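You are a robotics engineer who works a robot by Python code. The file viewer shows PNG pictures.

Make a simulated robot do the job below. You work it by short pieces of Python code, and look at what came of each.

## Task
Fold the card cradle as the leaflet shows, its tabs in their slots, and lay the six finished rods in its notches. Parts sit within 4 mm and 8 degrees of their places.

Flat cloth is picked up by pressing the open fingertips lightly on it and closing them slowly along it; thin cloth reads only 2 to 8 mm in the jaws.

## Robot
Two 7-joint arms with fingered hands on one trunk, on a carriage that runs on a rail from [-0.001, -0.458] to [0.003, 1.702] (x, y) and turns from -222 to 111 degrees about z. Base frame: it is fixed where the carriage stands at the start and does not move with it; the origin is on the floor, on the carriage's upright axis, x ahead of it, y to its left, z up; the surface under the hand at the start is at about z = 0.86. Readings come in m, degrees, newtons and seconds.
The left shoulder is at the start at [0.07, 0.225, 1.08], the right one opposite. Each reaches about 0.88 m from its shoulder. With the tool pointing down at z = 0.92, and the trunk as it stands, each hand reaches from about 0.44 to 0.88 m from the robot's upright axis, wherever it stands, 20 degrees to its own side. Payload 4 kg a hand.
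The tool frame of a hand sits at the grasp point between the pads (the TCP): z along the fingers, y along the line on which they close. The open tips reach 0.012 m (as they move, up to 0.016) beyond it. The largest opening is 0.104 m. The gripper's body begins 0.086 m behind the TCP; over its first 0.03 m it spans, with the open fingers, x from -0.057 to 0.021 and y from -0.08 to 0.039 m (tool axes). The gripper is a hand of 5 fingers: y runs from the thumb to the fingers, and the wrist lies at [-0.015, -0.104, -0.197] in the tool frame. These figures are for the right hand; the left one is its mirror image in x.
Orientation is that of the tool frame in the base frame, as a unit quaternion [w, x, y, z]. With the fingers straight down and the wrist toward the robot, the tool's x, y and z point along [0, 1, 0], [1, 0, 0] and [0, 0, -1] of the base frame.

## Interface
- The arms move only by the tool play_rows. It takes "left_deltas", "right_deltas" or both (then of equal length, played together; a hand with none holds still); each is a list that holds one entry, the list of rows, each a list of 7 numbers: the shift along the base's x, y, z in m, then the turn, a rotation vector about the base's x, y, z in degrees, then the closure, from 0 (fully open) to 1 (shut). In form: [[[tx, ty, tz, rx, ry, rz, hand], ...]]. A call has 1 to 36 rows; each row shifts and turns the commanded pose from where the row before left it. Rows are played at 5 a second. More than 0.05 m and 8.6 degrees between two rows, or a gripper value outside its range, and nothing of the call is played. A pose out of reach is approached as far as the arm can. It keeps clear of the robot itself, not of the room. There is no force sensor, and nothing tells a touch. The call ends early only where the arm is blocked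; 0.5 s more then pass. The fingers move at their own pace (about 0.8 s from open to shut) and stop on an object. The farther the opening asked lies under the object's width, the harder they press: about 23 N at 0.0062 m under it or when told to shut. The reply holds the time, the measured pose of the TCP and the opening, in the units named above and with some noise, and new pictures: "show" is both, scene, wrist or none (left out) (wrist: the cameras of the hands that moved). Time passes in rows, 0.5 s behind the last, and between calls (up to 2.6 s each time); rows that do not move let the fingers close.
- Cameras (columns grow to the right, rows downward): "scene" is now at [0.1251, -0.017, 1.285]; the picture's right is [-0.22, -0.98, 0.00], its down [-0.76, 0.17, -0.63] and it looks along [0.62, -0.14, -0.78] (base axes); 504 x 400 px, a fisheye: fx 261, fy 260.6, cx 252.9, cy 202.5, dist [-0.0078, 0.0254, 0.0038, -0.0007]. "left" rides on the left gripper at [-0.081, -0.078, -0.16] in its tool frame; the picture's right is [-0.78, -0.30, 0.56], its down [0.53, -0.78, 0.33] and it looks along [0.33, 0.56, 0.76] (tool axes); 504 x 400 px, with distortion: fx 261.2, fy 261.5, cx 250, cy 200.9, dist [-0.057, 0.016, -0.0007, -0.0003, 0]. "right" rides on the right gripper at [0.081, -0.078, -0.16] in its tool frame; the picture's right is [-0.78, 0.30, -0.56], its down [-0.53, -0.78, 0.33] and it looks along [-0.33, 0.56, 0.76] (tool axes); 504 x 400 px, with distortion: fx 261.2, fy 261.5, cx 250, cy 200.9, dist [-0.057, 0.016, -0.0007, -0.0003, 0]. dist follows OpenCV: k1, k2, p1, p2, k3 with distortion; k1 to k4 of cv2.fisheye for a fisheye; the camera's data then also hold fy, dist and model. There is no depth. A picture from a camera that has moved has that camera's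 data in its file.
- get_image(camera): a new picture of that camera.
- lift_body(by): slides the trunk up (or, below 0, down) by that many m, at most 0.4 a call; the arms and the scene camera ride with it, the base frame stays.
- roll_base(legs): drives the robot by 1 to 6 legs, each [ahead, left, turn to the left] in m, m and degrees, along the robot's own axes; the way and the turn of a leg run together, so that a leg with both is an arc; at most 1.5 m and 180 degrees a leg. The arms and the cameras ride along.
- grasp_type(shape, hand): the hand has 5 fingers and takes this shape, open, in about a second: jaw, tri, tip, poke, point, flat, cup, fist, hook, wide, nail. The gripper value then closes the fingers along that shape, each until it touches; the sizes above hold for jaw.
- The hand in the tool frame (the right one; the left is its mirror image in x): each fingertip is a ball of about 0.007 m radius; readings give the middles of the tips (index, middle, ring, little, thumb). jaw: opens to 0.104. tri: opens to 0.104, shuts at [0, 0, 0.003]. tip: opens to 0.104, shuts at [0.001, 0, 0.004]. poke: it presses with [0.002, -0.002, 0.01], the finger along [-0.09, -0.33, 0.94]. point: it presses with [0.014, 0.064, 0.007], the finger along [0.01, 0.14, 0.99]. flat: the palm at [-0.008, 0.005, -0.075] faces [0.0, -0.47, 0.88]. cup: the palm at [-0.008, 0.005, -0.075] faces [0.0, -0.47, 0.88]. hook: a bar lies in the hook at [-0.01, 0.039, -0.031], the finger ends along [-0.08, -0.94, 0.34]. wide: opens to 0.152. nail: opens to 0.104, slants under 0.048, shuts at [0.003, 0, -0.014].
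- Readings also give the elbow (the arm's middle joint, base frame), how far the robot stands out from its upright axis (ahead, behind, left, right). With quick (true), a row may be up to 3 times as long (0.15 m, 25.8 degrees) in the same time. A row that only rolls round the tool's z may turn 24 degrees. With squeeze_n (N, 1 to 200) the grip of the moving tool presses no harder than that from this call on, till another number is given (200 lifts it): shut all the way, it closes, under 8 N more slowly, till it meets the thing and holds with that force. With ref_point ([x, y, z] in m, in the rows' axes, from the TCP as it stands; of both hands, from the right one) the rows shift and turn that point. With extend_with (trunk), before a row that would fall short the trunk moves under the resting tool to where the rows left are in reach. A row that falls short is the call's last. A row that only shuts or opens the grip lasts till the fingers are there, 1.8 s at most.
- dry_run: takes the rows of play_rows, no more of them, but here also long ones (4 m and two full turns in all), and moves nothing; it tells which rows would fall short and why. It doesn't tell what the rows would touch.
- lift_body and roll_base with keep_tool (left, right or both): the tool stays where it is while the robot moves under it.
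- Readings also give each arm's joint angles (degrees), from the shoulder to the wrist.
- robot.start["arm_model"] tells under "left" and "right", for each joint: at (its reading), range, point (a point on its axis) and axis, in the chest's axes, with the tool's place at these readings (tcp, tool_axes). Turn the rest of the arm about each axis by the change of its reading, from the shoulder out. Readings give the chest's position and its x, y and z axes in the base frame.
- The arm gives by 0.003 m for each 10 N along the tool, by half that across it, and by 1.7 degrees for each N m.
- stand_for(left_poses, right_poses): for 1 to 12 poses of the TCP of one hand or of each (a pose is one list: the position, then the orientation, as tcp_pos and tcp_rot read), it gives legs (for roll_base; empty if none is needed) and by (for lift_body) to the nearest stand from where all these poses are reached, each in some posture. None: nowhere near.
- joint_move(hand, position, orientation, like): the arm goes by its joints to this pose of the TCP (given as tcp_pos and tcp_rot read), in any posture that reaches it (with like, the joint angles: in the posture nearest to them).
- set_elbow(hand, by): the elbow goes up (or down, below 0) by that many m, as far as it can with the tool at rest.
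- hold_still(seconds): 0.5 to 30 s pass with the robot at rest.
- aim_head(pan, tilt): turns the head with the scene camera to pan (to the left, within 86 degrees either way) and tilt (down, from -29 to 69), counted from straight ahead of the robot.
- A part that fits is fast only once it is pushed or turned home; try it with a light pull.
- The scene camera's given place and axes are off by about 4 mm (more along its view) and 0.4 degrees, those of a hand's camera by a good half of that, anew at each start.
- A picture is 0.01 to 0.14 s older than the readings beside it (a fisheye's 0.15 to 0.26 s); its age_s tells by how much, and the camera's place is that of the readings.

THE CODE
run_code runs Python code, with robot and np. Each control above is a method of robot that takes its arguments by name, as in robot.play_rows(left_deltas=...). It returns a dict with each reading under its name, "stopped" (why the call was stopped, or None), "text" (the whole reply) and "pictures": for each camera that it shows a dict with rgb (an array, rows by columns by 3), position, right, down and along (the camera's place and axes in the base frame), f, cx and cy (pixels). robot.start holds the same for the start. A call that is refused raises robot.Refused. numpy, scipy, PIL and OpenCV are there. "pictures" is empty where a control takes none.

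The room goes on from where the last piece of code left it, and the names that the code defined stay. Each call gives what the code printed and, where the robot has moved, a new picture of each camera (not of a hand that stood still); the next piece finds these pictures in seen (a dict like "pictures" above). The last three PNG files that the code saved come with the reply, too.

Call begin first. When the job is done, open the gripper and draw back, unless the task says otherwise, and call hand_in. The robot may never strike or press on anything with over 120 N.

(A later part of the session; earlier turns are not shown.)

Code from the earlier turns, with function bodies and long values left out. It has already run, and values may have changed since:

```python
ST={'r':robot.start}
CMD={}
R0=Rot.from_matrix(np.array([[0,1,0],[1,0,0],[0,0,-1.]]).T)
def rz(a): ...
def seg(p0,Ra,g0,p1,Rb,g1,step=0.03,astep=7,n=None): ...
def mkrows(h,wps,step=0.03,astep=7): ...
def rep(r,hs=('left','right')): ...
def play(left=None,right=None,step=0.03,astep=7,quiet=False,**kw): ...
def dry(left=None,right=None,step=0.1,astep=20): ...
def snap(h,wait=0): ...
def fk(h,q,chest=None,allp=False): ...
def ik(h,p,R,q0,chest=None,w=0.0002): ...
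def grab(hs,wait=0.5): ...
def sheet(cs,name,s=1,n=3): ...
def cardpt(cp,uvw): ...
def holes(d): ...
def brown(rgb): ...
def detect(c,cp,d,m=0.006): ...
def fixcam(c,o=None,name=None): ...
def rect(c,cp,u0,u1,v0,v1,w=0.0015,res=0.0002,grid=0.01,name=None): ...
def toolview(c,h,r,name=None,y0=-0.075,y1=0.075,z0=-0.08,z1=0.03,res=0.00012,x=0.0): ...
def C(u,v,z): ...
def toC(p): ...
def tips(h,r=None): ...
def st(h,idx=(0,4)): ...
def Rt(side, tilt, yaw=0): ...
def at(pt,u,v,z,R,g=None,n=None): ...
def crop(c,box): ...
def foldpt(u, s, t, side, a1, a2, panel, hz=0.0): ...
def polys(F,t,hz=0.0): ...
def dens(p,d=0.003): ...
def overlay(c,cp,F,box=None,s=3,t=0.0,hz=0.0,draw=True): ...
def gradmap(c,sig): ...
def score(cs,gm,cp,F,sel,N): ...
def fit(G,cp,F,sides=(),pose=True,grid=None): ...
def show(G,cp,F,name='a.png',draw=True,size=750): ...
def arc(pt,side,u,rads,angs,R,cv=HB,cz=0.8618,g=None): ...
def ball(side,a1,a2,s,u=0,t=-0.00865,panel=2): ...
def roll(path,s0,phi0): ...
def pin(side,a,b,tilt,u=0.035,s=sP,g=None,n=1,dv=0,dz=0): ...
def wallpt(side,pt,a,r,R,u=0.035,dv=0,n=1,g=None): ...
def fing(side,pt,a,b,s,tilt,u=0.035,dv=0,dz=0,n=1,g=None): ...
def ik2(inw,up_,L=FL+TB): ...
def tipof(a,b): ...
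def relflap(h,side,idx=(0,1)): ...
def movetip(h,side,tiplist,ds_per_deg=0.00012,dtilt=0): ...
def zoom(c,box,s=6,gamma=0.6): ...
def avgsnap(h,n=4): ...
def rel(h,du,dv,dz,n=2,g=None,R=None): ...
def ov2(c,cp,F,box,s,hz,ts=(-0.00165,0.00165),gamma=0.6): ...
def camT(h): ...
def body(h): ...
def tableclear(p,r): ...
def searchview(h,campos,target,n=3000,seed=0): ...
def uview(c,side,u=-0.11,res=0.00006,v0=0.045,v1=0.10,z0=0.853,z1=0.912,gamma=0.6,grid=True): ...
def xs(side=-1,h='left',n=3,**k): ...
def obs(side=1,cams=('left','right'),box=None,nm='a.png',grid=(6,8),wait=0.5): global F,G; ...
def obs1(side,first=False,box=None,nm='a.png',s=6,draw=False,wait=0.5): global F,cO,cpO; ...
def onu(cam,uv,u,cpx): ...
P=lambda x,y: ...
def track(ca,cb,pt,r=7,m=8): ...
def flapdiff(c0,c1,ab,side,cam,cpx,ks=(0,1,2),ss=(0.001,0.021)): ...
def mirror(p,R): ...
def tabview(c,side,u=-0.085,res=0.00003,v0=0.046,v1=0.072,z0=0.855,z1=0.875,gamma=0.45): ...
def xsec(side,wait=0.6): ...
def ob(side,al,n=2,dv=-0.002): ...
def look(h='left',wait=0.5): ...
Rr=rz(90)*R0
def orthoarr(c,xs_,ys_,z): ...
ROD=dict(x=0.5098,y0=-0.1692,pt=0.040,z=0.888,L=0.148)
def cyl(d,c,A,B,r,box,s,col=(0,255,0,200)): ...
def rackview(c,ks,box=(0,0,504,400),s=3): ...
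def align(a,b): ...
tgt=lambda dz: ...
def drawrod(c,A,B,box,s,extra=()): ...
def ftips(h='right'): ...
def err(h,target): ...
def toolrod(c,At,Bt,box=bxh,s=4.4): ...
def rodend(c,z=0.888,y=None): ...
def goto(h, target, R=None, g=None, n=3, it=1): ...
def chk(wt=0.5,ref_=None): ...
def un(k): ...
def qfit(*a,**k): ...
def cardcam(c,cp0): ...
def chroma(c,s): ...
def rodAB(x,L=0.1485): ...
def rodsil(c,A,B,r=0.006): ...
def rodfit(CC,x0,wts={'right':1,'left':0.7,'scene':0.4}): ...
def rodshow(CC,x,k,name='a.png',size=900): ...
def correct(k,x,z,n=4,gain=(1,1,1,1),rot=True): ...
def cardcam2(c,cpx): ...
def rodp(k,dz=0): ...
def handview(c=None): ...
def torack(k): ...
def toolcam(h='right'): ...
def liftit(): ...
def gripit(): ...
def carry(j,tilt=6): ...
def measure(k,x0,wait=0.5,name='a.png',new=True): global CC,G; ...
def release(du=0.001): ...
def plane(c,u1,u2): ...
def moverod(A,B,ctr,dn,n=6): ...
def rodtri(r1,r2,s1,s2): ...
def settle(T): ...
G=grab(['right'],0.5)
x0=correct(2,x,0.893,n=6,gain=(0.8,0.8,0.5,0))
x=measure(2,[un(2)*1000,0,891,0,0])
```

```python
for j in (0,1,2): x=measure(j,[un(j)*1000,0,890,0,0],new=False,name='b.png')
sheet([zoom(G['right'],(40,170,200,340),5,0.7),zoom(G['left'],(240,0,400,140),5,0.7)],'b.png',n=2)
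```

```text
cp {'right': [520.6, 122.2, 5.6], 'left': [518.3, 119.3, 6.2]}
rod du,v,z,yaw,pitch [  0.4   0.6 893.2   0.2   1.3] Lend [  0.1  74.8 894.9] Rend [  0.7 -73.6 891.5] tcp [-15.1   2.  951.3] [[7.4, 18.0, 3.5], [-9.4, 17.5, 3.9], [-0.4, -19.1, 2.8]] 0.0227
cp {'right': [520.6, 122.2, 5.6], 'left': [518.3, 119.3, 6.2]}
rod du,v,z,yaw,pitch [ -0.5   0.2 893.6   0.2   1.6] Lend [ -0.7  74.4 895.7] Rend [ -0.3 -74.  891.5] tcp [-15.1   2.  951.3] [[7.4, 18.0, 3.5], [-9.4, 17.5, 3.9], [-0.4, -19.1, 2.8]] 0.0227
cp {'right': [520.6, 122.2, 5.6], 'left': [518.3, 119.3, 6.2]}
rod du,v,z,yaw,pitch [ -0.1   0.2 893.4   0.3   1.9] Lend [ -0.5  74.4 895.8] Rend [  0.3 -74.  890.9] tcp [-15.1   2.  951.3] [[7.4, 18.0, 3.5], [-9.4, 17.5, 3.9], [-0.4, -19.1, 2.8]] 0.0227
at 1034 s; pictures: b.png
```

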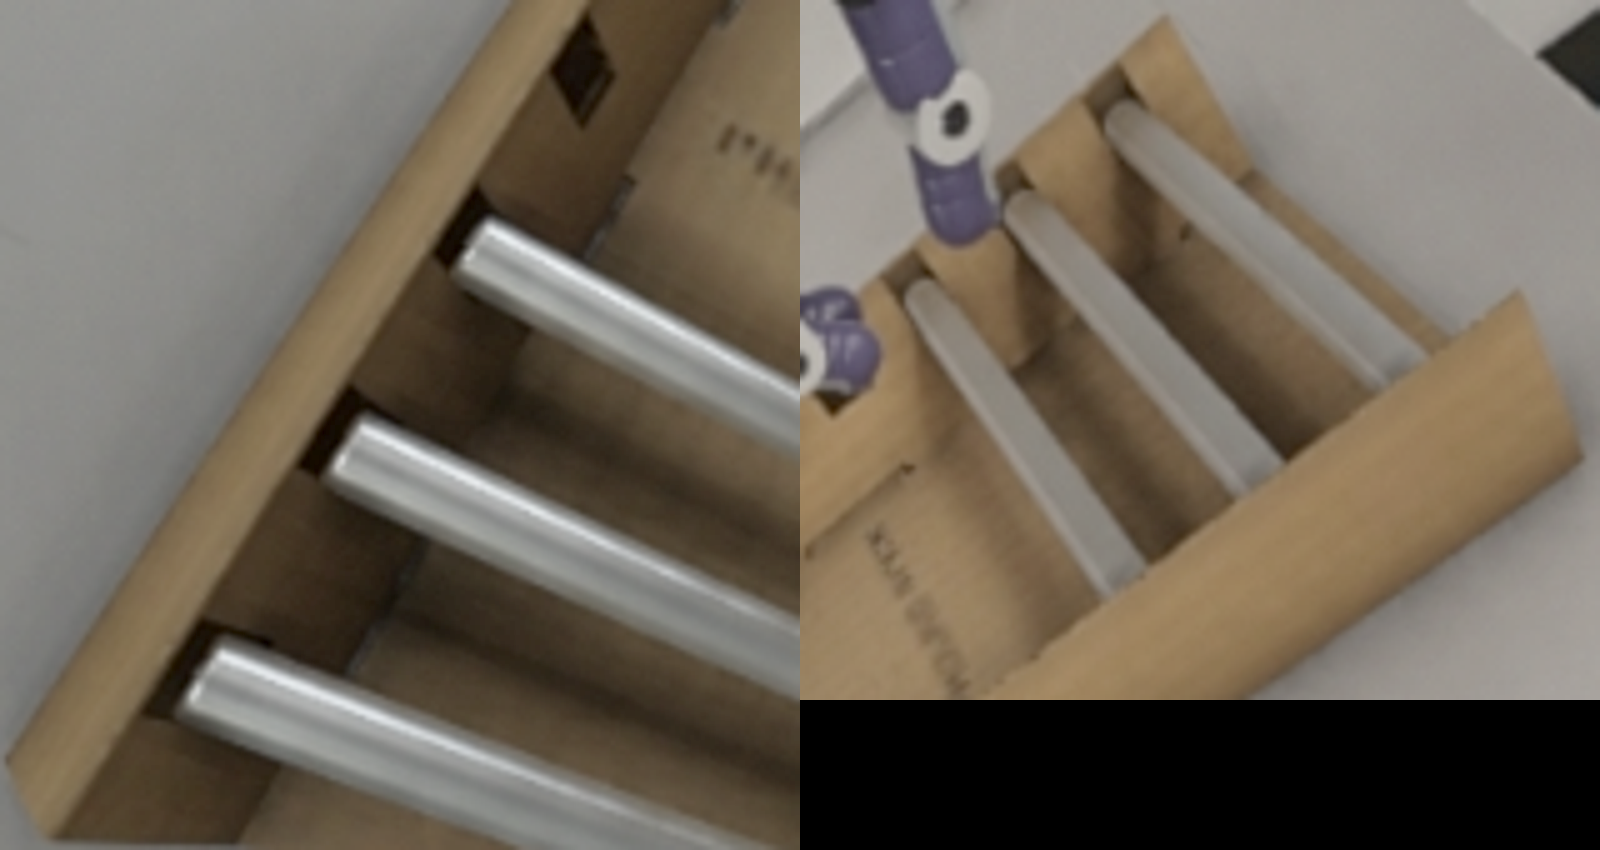

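```python
def torack2(k,z=0.8886):
    p=CMD['right']['p']
    w=[(np.array([p[0]-0.01,p[1]-0.02,0.965]),None,0.79,2),(np.array([0.47,-0.02,0.965]),rz(45)*R0,0.79,None),(rodp(k,0.075),Rr,0.79,None),(rodp(k,0.03),Rr,0.79,3)]
    t=dry(right=w)['text']; assert t.startswith('every'),t
    play(right=w,quiet=True)
    T=rodp(k); T[2]=z; T[0]=ROD['x']-0.0003; settle(T)
    global G
    G=grab(['right'],0.5); rackview(fixcam(G['right']),range(k,min(k+3,6)),box=(60,120,400,400),s=4).save('b.png'); print(tips('right')); return T
T=torack2(3)
```

```text
err [[-0.2, -0.4, 0.0], [-0.3, -0.3, 0.0], [-0.3, -0.2, 0.0]] [74.1, 64.2, -67.9, 92.5, 116.6, -80.9, -63.7]
[[ 0.5018 -0.2714  0.8852]
 [ 0.5186 -0.2719  0.8848]
 [ 0.5335 -0.2963  0.944 ]
 [ 0.5447 -0.2977  0.9509]
 [ 0.5096 -0.3085  0.8857]]
at 1043 s; pictures: scene, right, b.png
```

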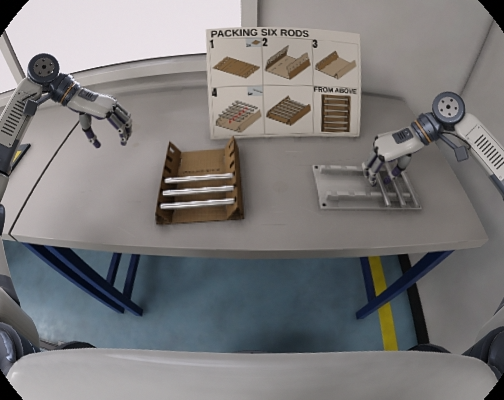

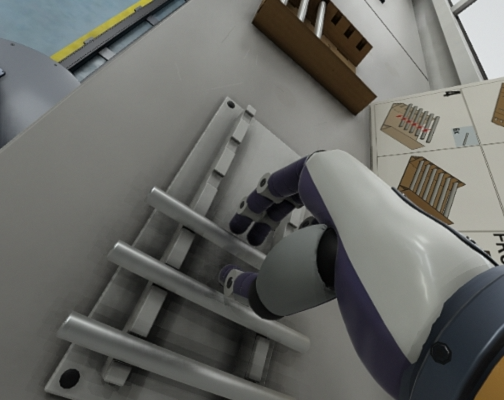

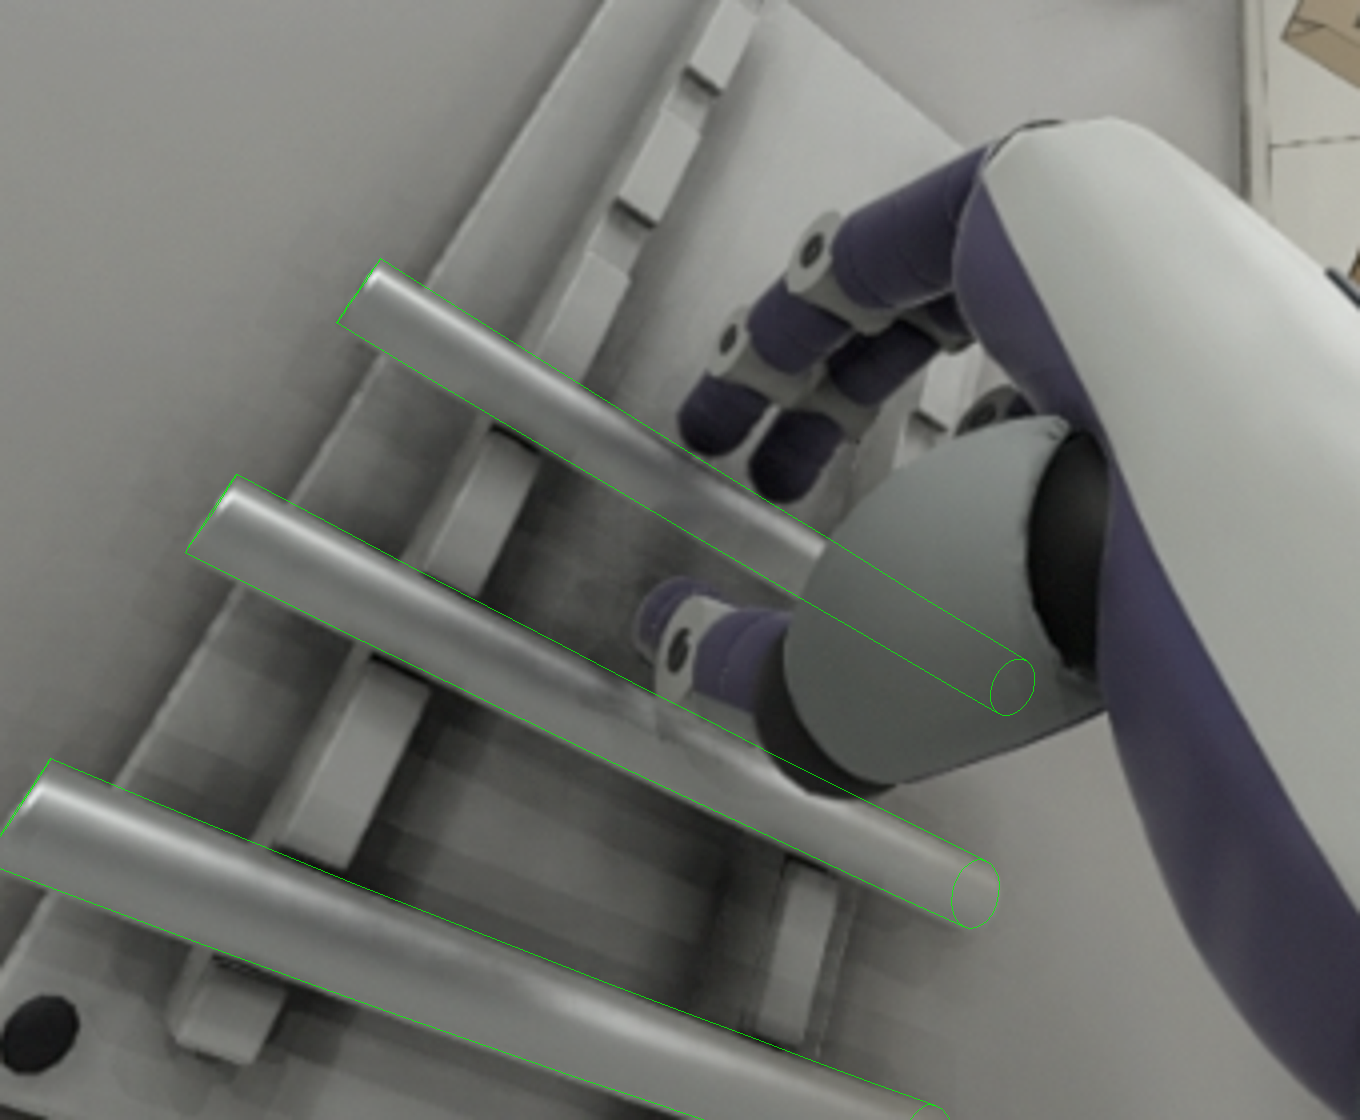

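```python
def grip2():
    PT=((154,189),(255,249),(236,226))
    p=CMD['right']['p'].copy(); play(right=[(p,None,1.0,1),(p,None,1.0,2)],squeeze_n=5,quiet=True)
    w=ST['r']['right_gripper_width']; print('shut',ftips(),w,ST['r']['right_tcp_pos']); c0=toolcam()
    if not 0.005<w<0.0105: print('width off'); sheet([handview(c0)],'a.png'); return False
    play(right=[(p+[0,0,0.004],None,None,2)],quiet=True); ST['r']=robot.hold_still(seconds=4); a=toolcam()
    print(ftips(),ST['r']['right_gripper_width'],[track(c0,a,pt,r=5,m=7).tolist() for pt in PT])
    play(right=[(p+[0,0,0.009],None,None,2)],quiet=True); b=toolcam(); ST['r']=robot.hold_still(seconds=6); b2=toolcam()
    print(ftips(),ST['r']['right_gripper_width'],[track(a,b,pt,r=5,m=7).tolist() for pt in PT],[track(b,b2,pt,r=5,m=7).tolist() for pt in PT])
    sheet([handview(c0),handview(b2)],'a.png',n=2); return True
grip2()
```

```text
shut [[8.7, 10.3, 3.6], [-9.4, 11.8, 3.9], [-0.3, -11.7, 3.4]] 0.0078 [0.5092, -0.2893, 0.8884]
[[9.3, 11.0, 4.0], [-9.1, 10.3, 3.6], [-0.3, -11.7, 3.4]] 0.0077 [[1.375, -2.75], [-0.25, 0.75], [-0.5, -0.375]]
[[9.3, 11.0, 4.0], [-8.3, 9.9, 5.0], [-0.3, -11.7, 3.4]] 0.0067 [[0.0, 0.125], [0.0, 0.0], [0.0, 0.0]] [[0.75, -0.375], [-0.75, -0.25], [0.0, 0.0]]
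at 1057 s; pictures: scene, right, a.png
```

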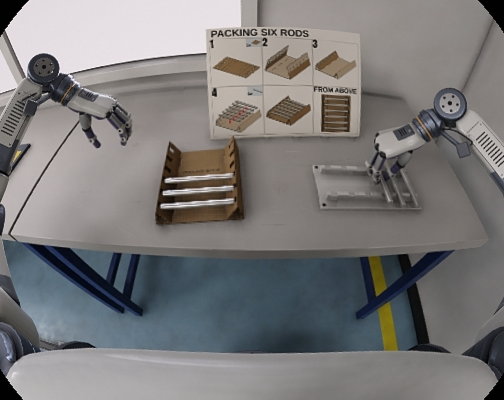

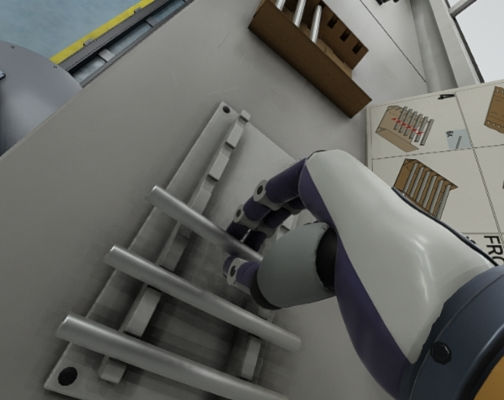

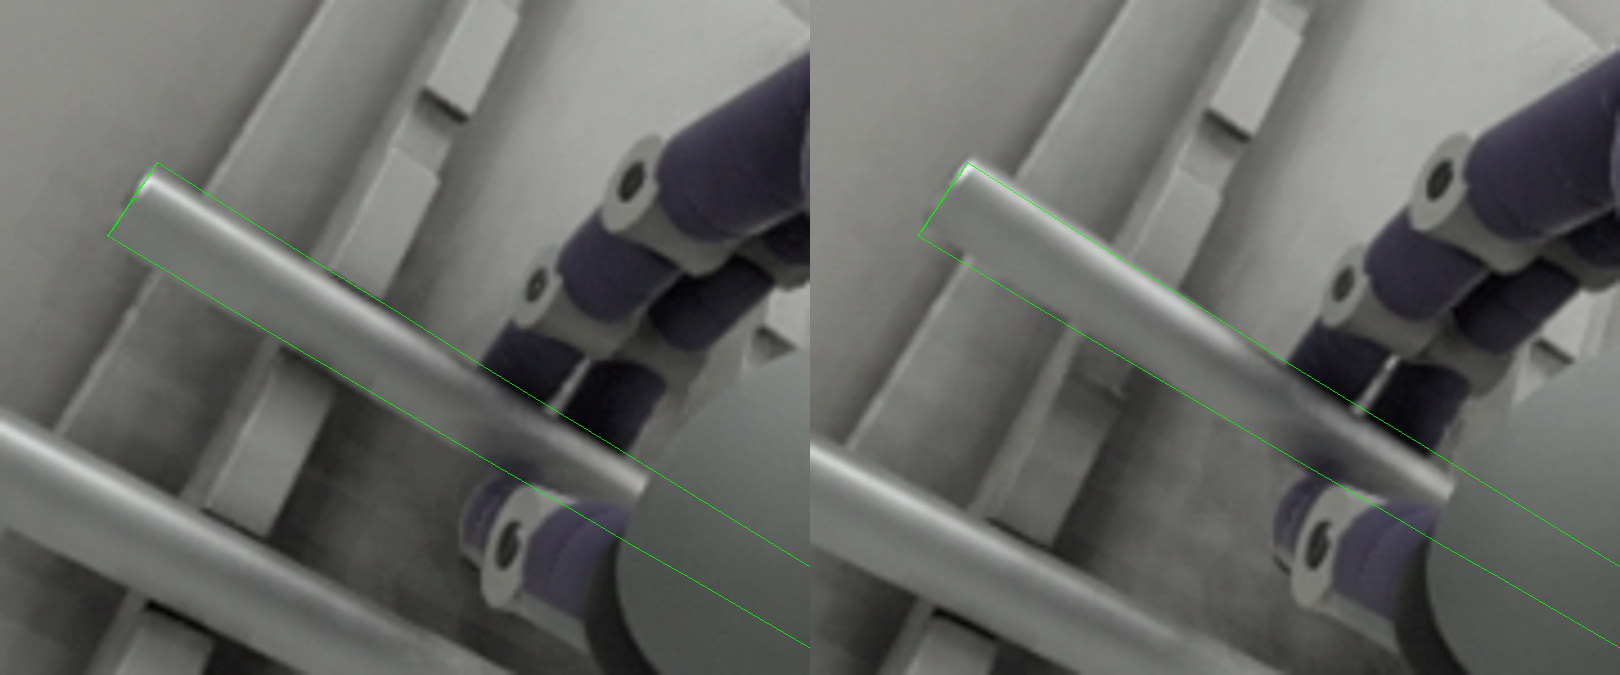

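```python
PT=((158,186),(255,249),(236,226))
a=toolcam()
for i in range(3):
    ST['r']=robot.hold_still(seconds=4); b2=toolcam(); print(ftips(),ST['r']['right_gripper_width'],[track(a,b2,pt,r=5,m=7).tolist() for pt in PT])
sheet([handview(a),handview(b2)],'a.png',n=2)
```

```text
[[9.3, 11.0, 4.0], [-9.2, 10.2, 5.9], [-0.3, -11.7, 3.4]] 0.0067 [[1.0, -1.0], [0.625, 0.75], [0.0, 0.0]]
[[9.2, 10.0, 4.3], [-9.1, 8.8, 2.6], [-0.5, -13.2, 3.2]] 0.0078 [[-0.25, -0.125], [0.75, 1.625], [0.0, 0.5]]
[[9.0, 11.4, 3.0], [-7.9, 10.1, 4.3], [0.8, -12.2, 2.7]] 0.0074 [[0.625, -1.125], [0.375, 0.75], [-0.25, -0.25]]
at 1069 s; pictures: scene, a.png
```

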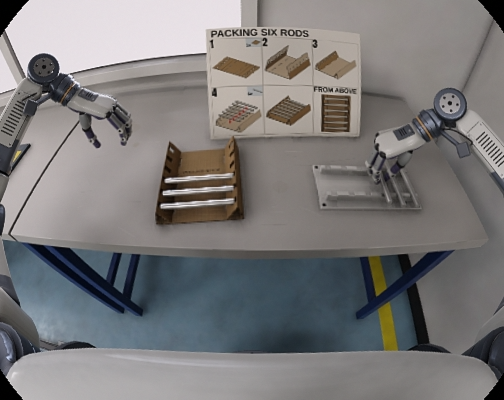

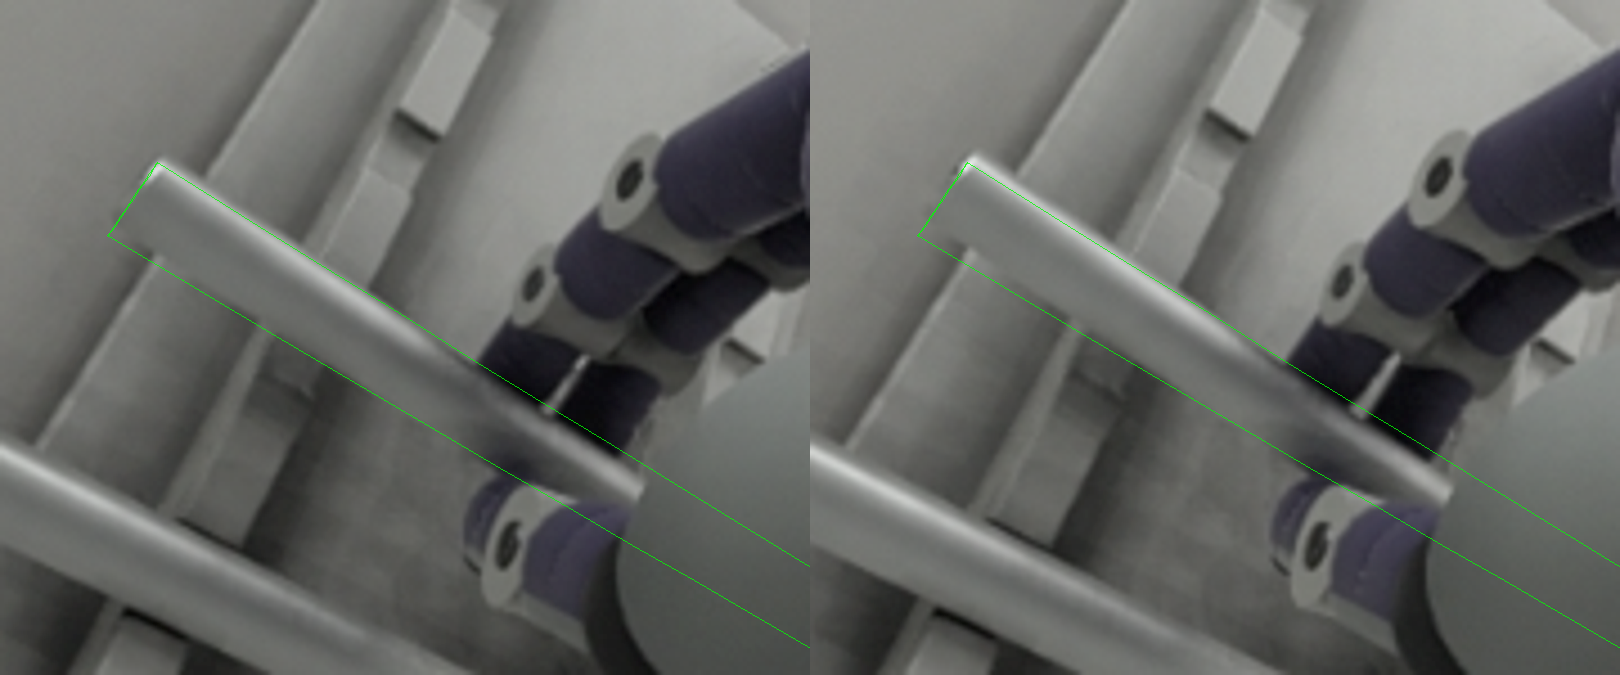

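```python
for i in range(6):
    ST['r']=robot.hold_still(seconds=2); b2=toolcam(); print(ftips(),ST['r']['right_gripper_width'],[track(a,b2,pt,r=5,m=7).tolist() for pt in PT])
sheet([handview(a),handview(b2)],'a.png',n=2)
```

```text
[[9.0, 11.4, 3.0], [-7.9, 10.1, 4.3], [0.8, -12.2, 2.7]] 0.0074 [[0.625, -1.125], [0.375, 0.75], [-0.25, -0.25]]
[[9.0, 11.6, 4.8], [-9.3, 9.2, 3.9], [1.4, -11.9, 4.0]] 0.0073 [[3.125, -4.125], [1.375, 1.25], [-0.375, -1.0]]
[[9.5, 11.1, 3.3], [-9.3, 9.3, 4.2], [-0.1, -12.0, 3.0]] 0.0074 [[3.375, -4.25], [1.25, 1.375], [0.25, -0.625]]
[[9.5, 11.1, 3.3], [-9.3, 9.3, 4.2], [-0.1, -12.0, 3.0]] 0.0074 [[3.375, -4.25], [1.25, 1.375], [0.25, -0.625]]
[[9.5, 11.1, 3.3], [-9.0, 10.2, 3.2], [-0.1, -12.0, 3.0]] 0.0071 [[2.375, -2.125], [1.125, 0.625], [0.25, -0.5]]
[[9.5, 11.1, 3.3], [-9.0, 10.2, 3.2], [-0.1, -12.0, 3.0]] 0.0071 [[2.375, -2.125], [1.125, 0.625], [0.25, -0.5]]
at 1081 s; pictures: scene, a.png
```

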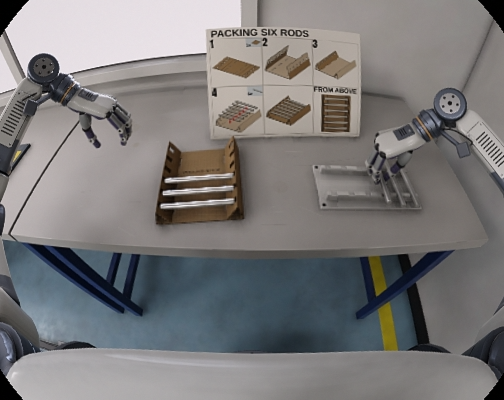

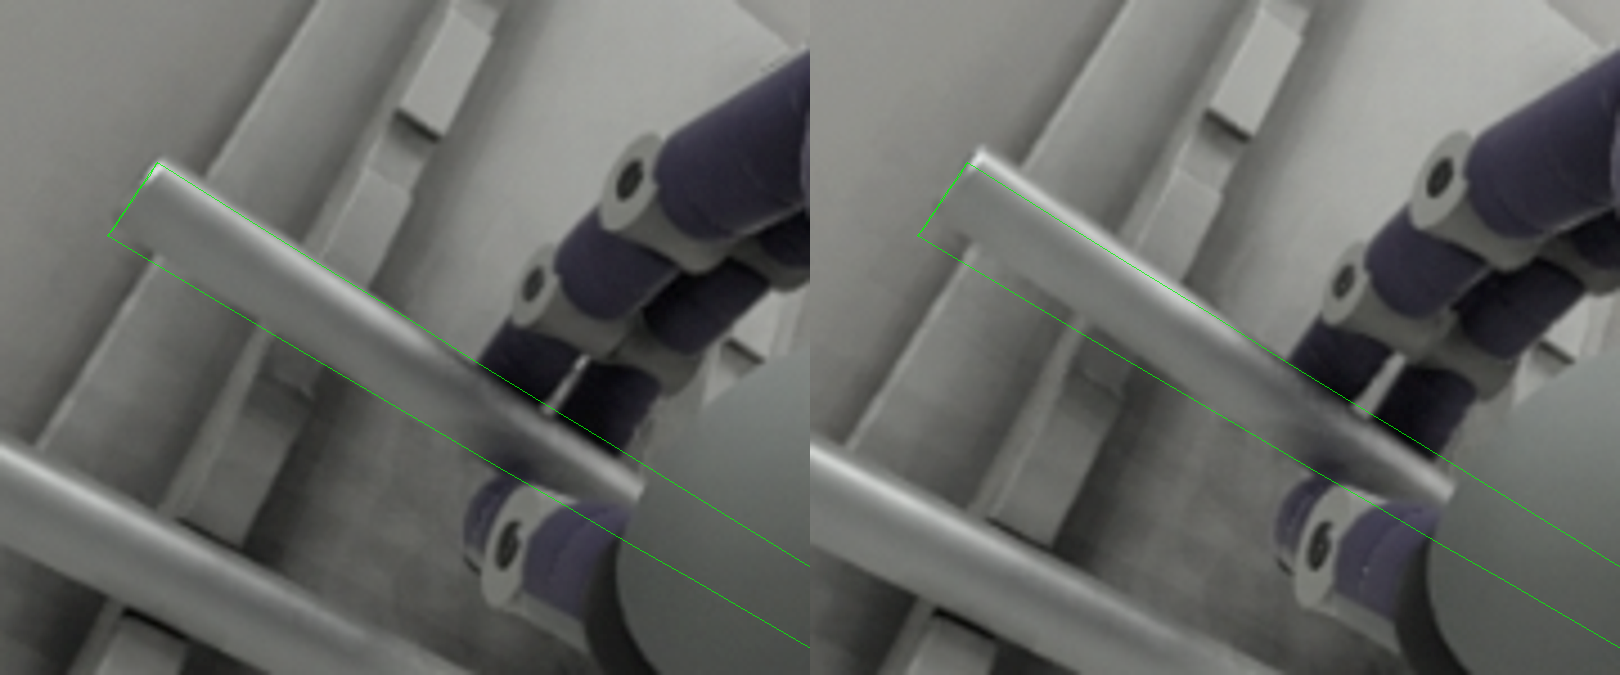

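```python
last=None;n=0
for i in range(14):
    ST['r']=robot.hold_still(seconds=2); b2=toolcam(); f=ftips(); print(f,ST['r']['right_gripper_width'],[track(a,b2,pt,r=5,m=9).tolist() for pt in PT])
    n=n+1 if f==last else 0; last=f
    if n>=4 or ST['r']['right_gripper_width']<0.0055: break
sheet([handview(a),handview(b2)],'a.png',n=2)
```

```text
[[9.5, 11.1, 3.3], [-9.0, 10.2, 3.2], [-0.1, -12.0, 3.0]] 0.0071 [[2.375, -2.125], [1.125, 0.625], [0.25, -0.5]]
[[8.5, 10.5, 3.6], [-8.5, 9.8, 4.0], [-0.2, -12.6, 2.5]] 0.0075 [[1.875, -1.875], [1.0, 1.25], [0.375, 0.625]]
[[8.9, 10.5, 3.7], [-9.8, 10.4, 3.8], [0.7, -13.0, 2.9]] 0.0077 [[0.125, 1.25], [1.0, 0.625], [-0.375, 0.75]]
[[8.9, 10.5, 3.7], [-9.8, 10.4, 3.8], [0.7, -13.0, 2.9]] 0.0077 [[0.5, 0.0], [0.875, 0.75], [-0.375, 0.625]]
[[8.9, 10.5, 3.7], [-9.8, 10.4, 3.8], [0.7, -13.0, 2.9]] 0.0077 [[0.5, 0.0], [0.875, 0.75], [-0.375, 0.625]]
[[7.9, 10.7, 3.3], [-8.9, 8.9, 4.5], [1.2, -11.7, 3.0]] 0.0079 [[2.375, -3.75], [0.625, 1.25], [0.375, 0.5]]
[[7.9, 10.7, 3.3], [-8.9, 8.9, 4.5], [1.2, -11.7, 3.0]] 0.0079 [[2.375, -3.375], [0.75, 1.125], [0.375, 0.625]]
[[7.9, 10.7, 3.3], [-8.9, 8.9, 4.5], [0.0, -11.5, 3.2]] 0.0079 [[1.375, -1.375], [0.75, 0.75], [0.25, 0.625]]
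[[7.9, 10.7, 3.3], [-8.9, 8.9, 4.5], [0.0, -11.5, 3.2]] 0.0079 [[1.375, -1.375], [0.75, 0.75], [0.25, 0.625]]
[[9.1, 11.0, 3.2], [-8.0, 9.6, 4.1], [0.0, -11.5, 3.2]] 0.0085 [[1.0, -0.625], [0.625, -0.125], [0.125, -0.125]]
[[9.1, 11.2, 4.0], [-9.2, 9.3, 3.3], [0.0, -11.5, 3.2]] 0.0089 [[2.125, -2.625], [1.5, 0.875], [0.125, -0.25]]
[[9.1, 11.2, 4.0], [-9.3, 9.7, 3.9], [0.0, -11.5, 3.2]] 0.0083 [[2.375, -2.25], [1.25, 0.5], [0.125, -0.25]]
[[9.1, 11.2, 4.0], [-9.3, 9.7, 3.9], [0.0, -11.5, 3.2]] 0.0083 [[2.375, -2.25], [1.25, 0.5], [0.125, -0.25]]
[[9.1, 11.2, 4.0], [-9.3, 9.7, 3.9], [0.0, -11.5, 3.2]] 0.0083 [[2.375, -2.25], [1.25, 0.5], [0.25, -0.25]]
at 1109 s; pictures: scene, a.png
```

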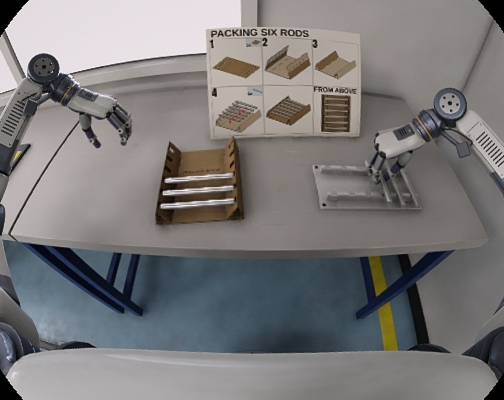

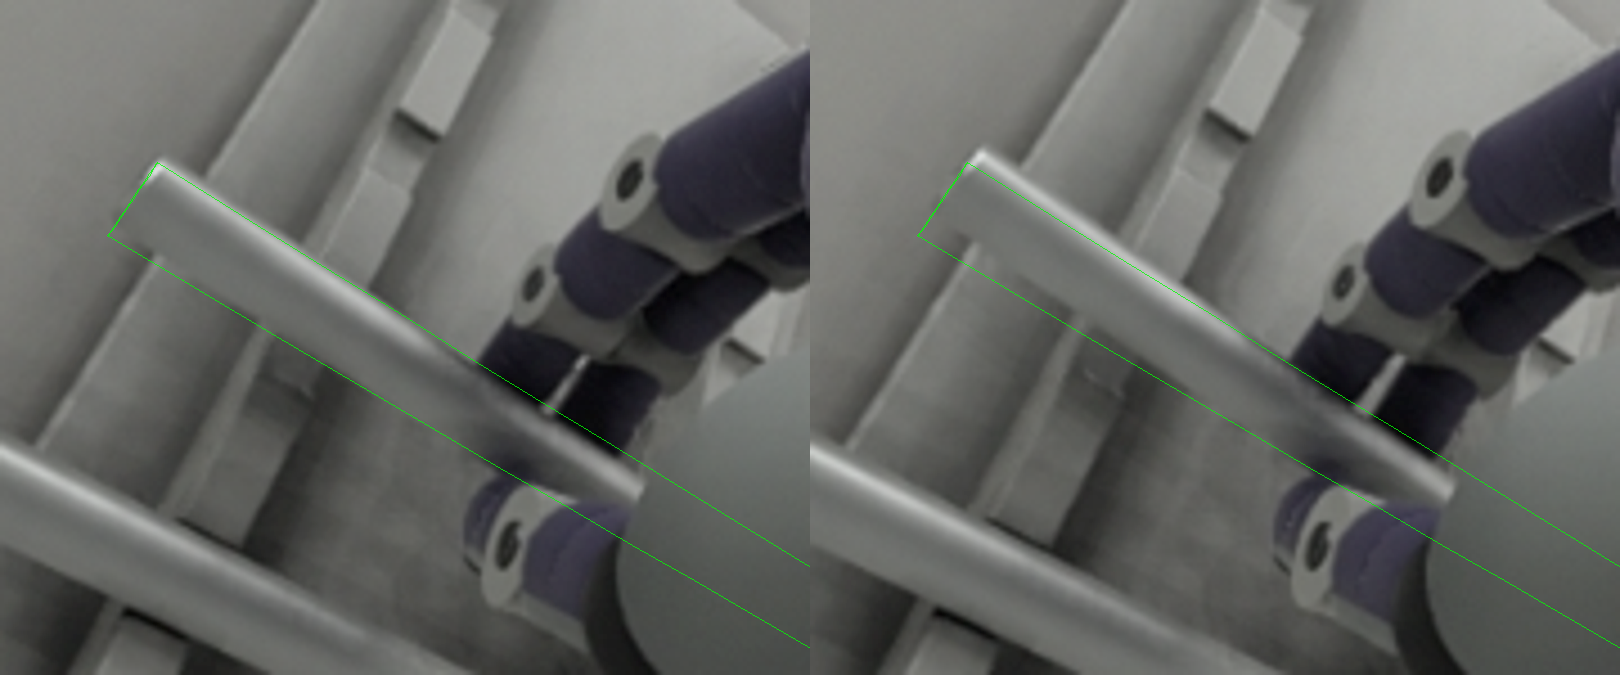

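```python
p=CMD['right']['p'].copy()
play(right=[(p+[0,0,-0.0075],rz(2)*Rr,None,3)],quiet=True); p=CMD['right']['p'].copy()
play(right=[(p,None,0.89,2),(p,None,0.845,2),(p,Rr,0.80,2)],quiet=True)
G=grab(['right'],0.5); rackview(fixcam(G['right']),range(3,6),box=(60,120,400,400),s=4).save('b.png'); print(tips('right'),err('right',T))
```

```text
[[ 0.4989 -0.2724  0.886 ]
 [ 0.5175 -0.2723  0.885 ]
 [ 0.5334 -0.2965  0.9441]
 [ 0.5442 -0.2974  0.9509]
 [ 0.508  -0.3075  0.8858]] [-0.0013 -0.0002  0.0005]
at 1112 s; pictures: scene, right, b.png
```

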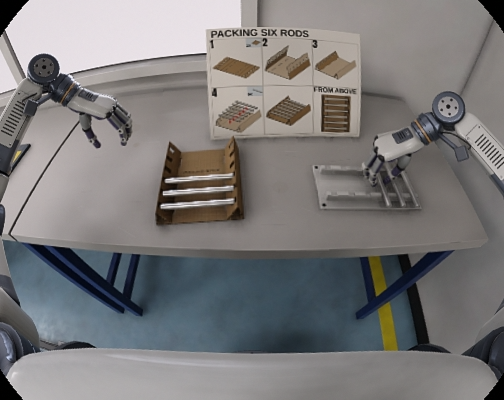

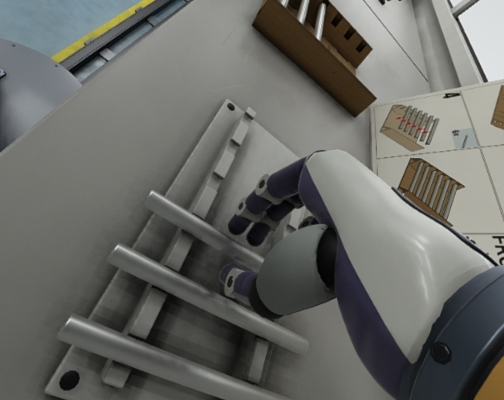

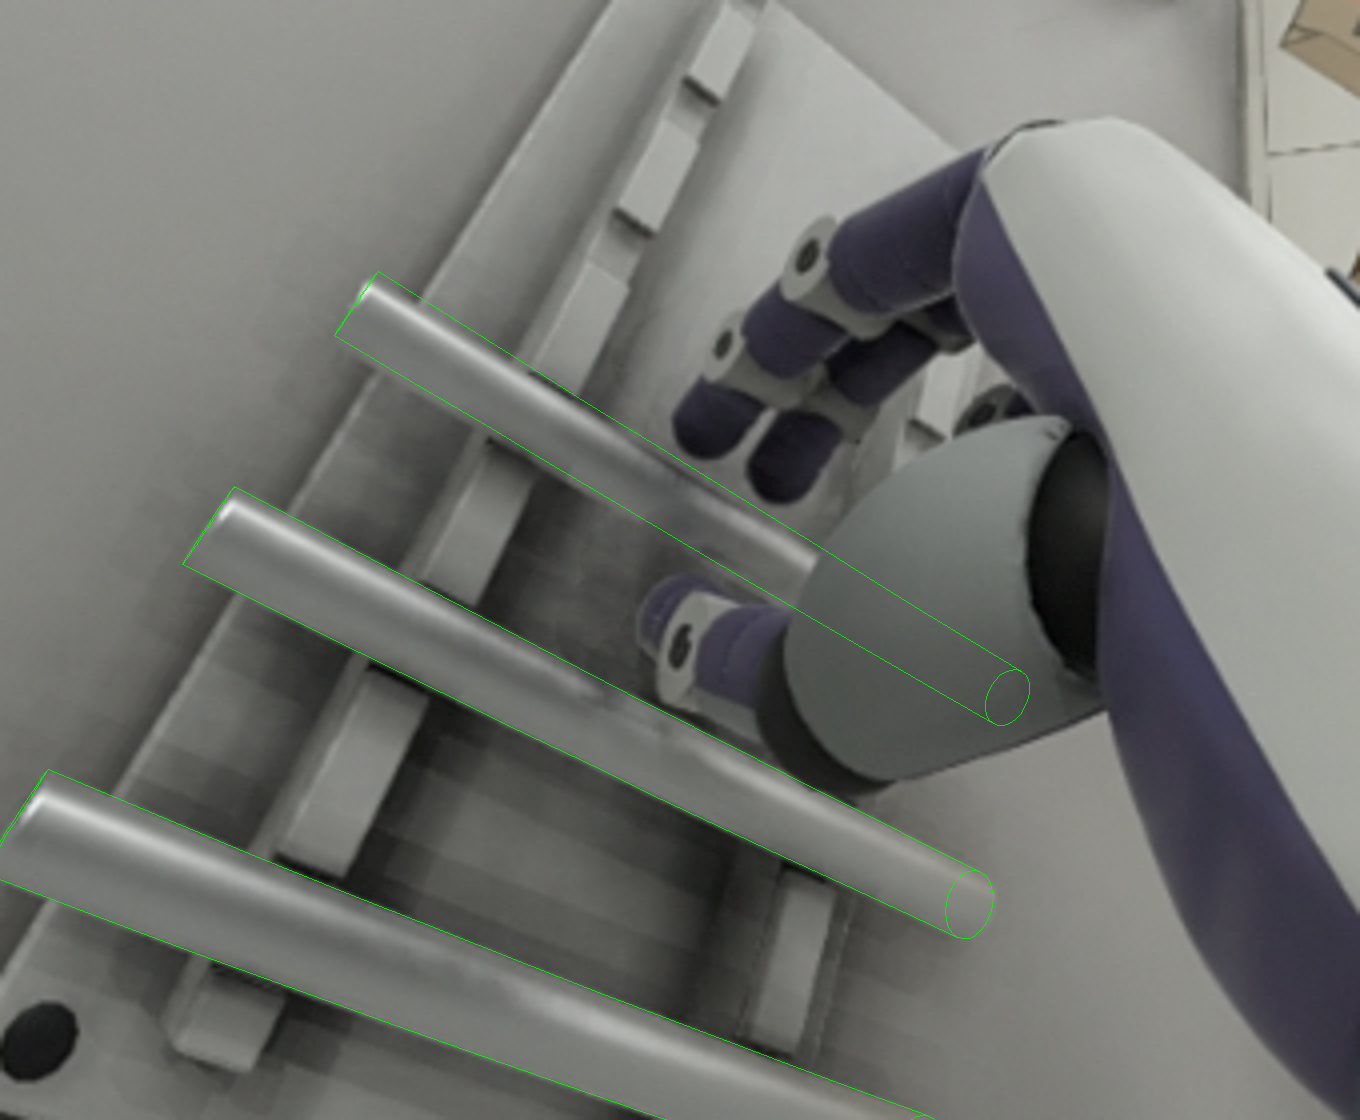

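```python
play(right=[(CMD['right']['p']+[0.0005,0,-0.001],None,0.80,2)],quiet=True); print(err('right',T))
grip2()
```

```text
[ 0.0005  0.0008 -0.0007]
shut [[8.7, 8.7, 4.3], [-8.4, 9.9, 3.8], [0.0, -12.1, 3.0]] 0.0062 [0.51, -0.2885, 0.8874]
[[8.7, 8.7, 4.3], [-9.1, 10.5, 3.6], [0.0, -12.1, 3.0]] 0.0062 [[-0.75, 1.375], [0.75, 0.375], [0.0, 0.125]]
[[9.9, 9.2, 4.2], [-9.1, 10.5, 3.6], [0.0, -12.1, 3.0]] 0.0061 [[0.125, 0.0], [0.0, 0.0], [0.0, 0.0]] [[-0.375, 0.375], [-0.375, 0.0], [0.0, 0.125]]
at 1126 s; pictures: scene, right, a.png
```

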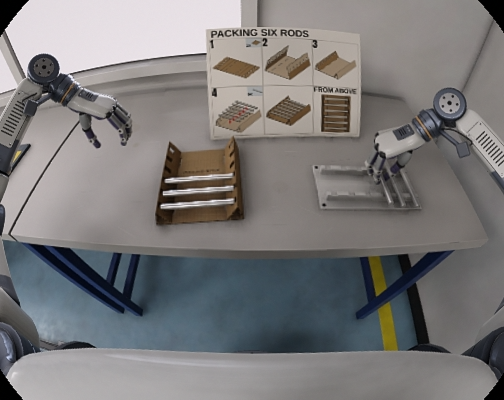

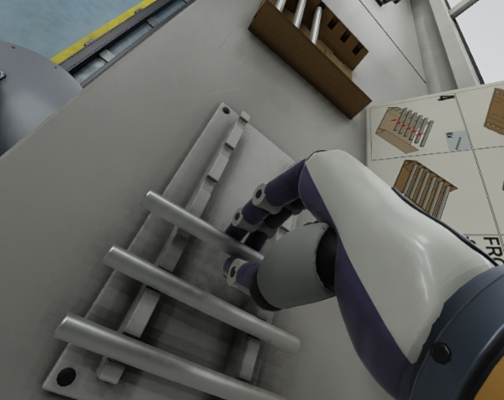

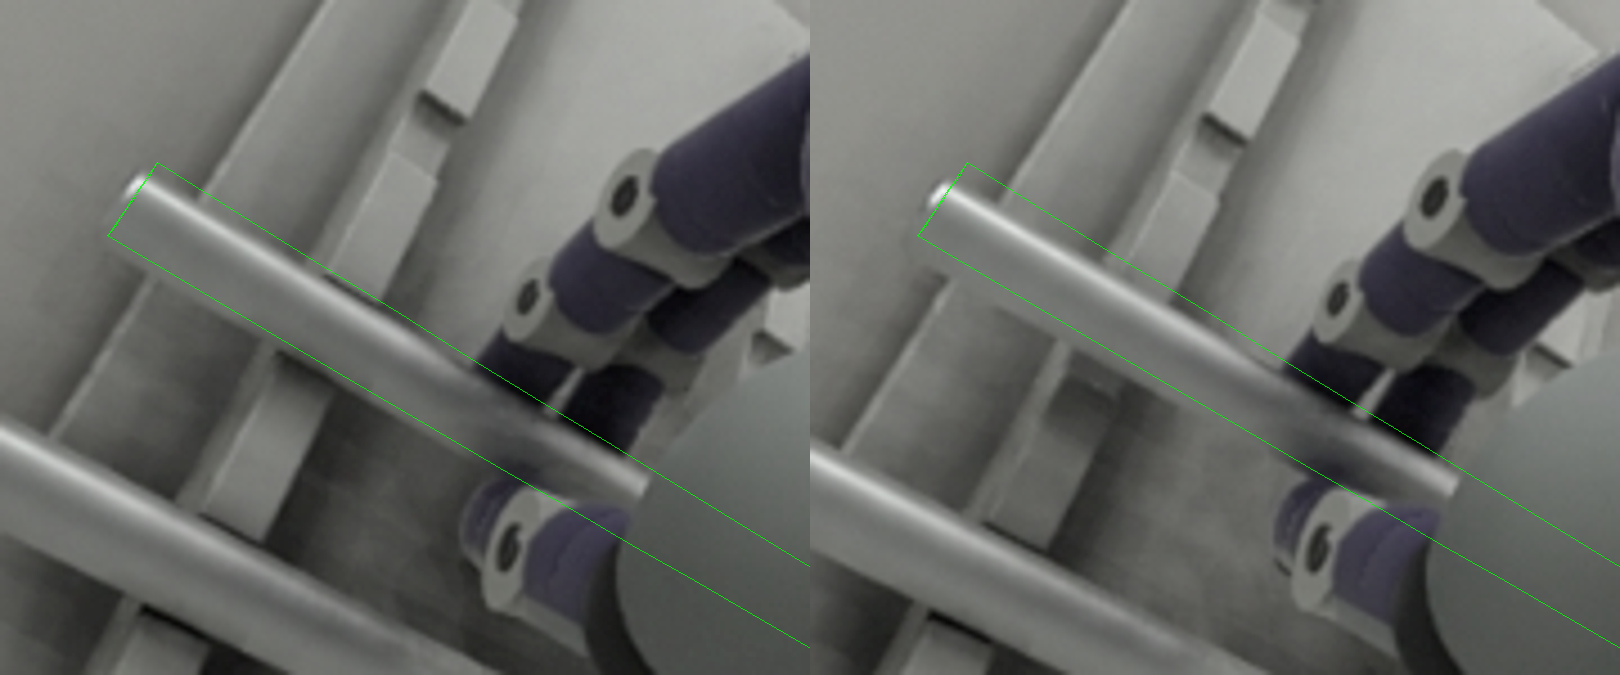

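```python
PT=((152,190),(255,249),(236,226))
a=toolcam(); ST['r']=robot.hold_still(seconds=4); b2=toolcam(); tr=[track(a,b2,pt,r=5,m=9).tolist() for pt in PT]; print(ftips(),ST['r']['right_gripper_width'],tr)
if np.abs(tr).max()<1.0 and ST['r']['right_gripper_width']>0.0054: x=carry(3)
```

```text
[[9.9, 9.2, 4.2], [-9.1, 10.5, 3.6], [-0.7, -11.2, 2.7]] 0.0059 [[-0.625, 1.875], [-0.25, -0.5], [0.0, 0.0]]
at 1130 s; pictures: scene
```

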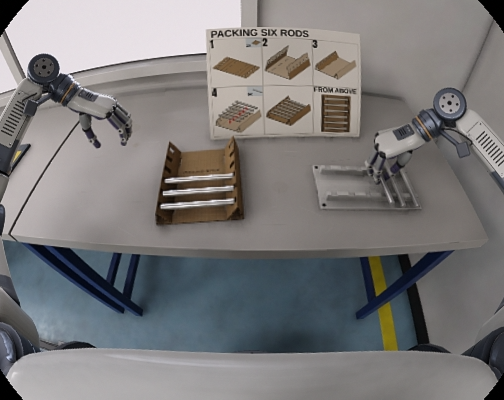

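```python
for i in range(6):
    ST['r']=robot.hold_still(seconds=1.5); b2=toolcam(); tr=[track(a,b2,pt,r=5,m=9).tolist() for pt in PT]; print(ftips(),ST['r']['right_gripper_width'],tr)
    if np.abs(tr).max()>3.5 or ST['r']['right_gripper_width']<0.0052: break
sheet([handview(a),handview(b2)],'a.png',n=2)
```

```text
[[9.9, 9.2, 4.2], [-9.1, 10.5, 3.6], [-0.7, -11.2, 2.7]] 0.0059 [[-0.625, 1.875], [-0.25, -0.5], [0.0, 0.0]]
[[9.9, 9.2, 4.2], [-9.1, 10.5, 3.6], [-0.5, -11.8, 2.9]] 0.0059 [[0.125, -0.25], [-0.375, -0.25], [0.0, 0.0]]
[[9.9, 9.2, 4.2], [-9.1, 10.5, 3.6], [-0.5, -11.8, 2.9]] 0.0059 [[0.125, -0.25], [-0.375, -0.25], [0.0, 0.0]]
[[9.9, 9.2, 4.2], [-9.1, 10.5, 3.6], [-0.5, -11.8, 2.9]] 0.006 [[0.125, -0.25], [-0.375, -0.25], [0.0, 0.0]]
[[9.9, 9.2, 4.2], [-9.1, 10.5, 3.6], [-0.5, -11.8, 2.9]] 0.0064 [[0.125, 0.625], [0.625, 0.375], [0.0, 0.0]]
[[9.9, 9.2, 4.2], [-9.1, 10.5, 3.6], [-0.5, -11.8, 2.9]] 0.0064 [[0.125, 0.625], [0.625, 0.375], [0.0, 0.0]]
at 1139 s; pictures: scene, a.png
```

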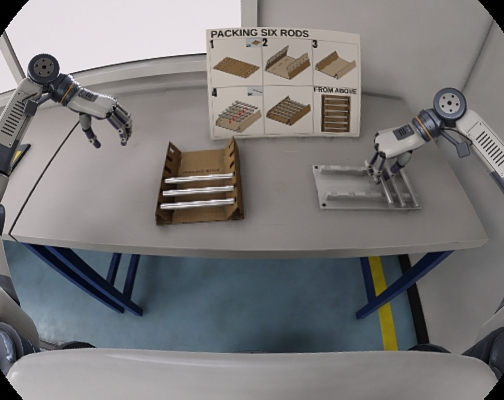

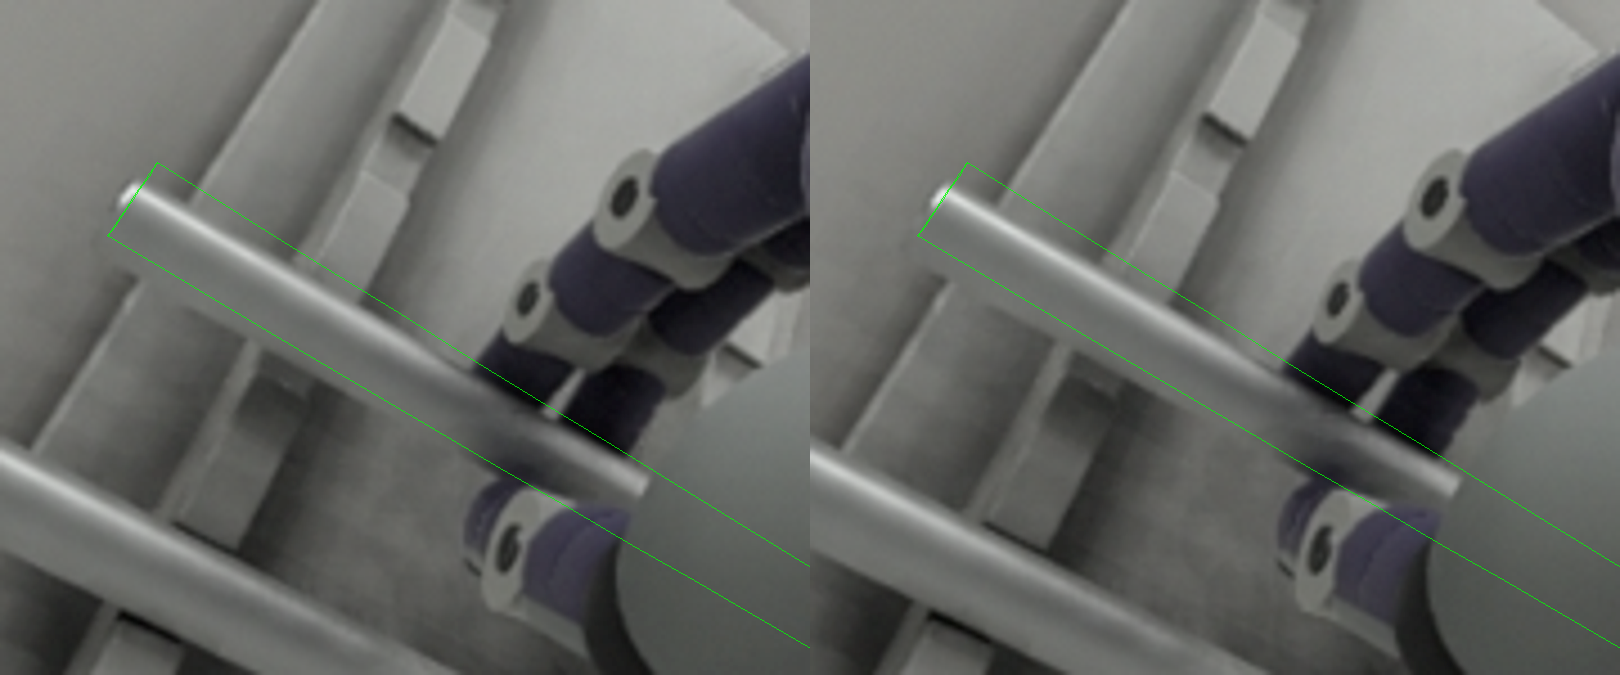

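```python
x=carry(3)
```

```text
[93.4, 3.4, -86.8, 88.9, 62.8, -87.3, 79.6]
cp {'right': [521.6, 122.7, 5.7], 'left': [518.6, 121.4, 5.8]}
rod du,v,z,yaw,pitch [ -3.6  -2.2 921.9   2.9   0.4] Lend [ -7.4  71.9 922.5] Rend [  0.1 -76.4 921.4] tcp [ 15.3  -2.4 919.4] [[9.9, 9.2, 4.2], [-9.1, 10.5, 3.6], [-1.3, -12.5, 3.3]] 0.006
at 1146 s; pictures: scene, right, left, a.png
```

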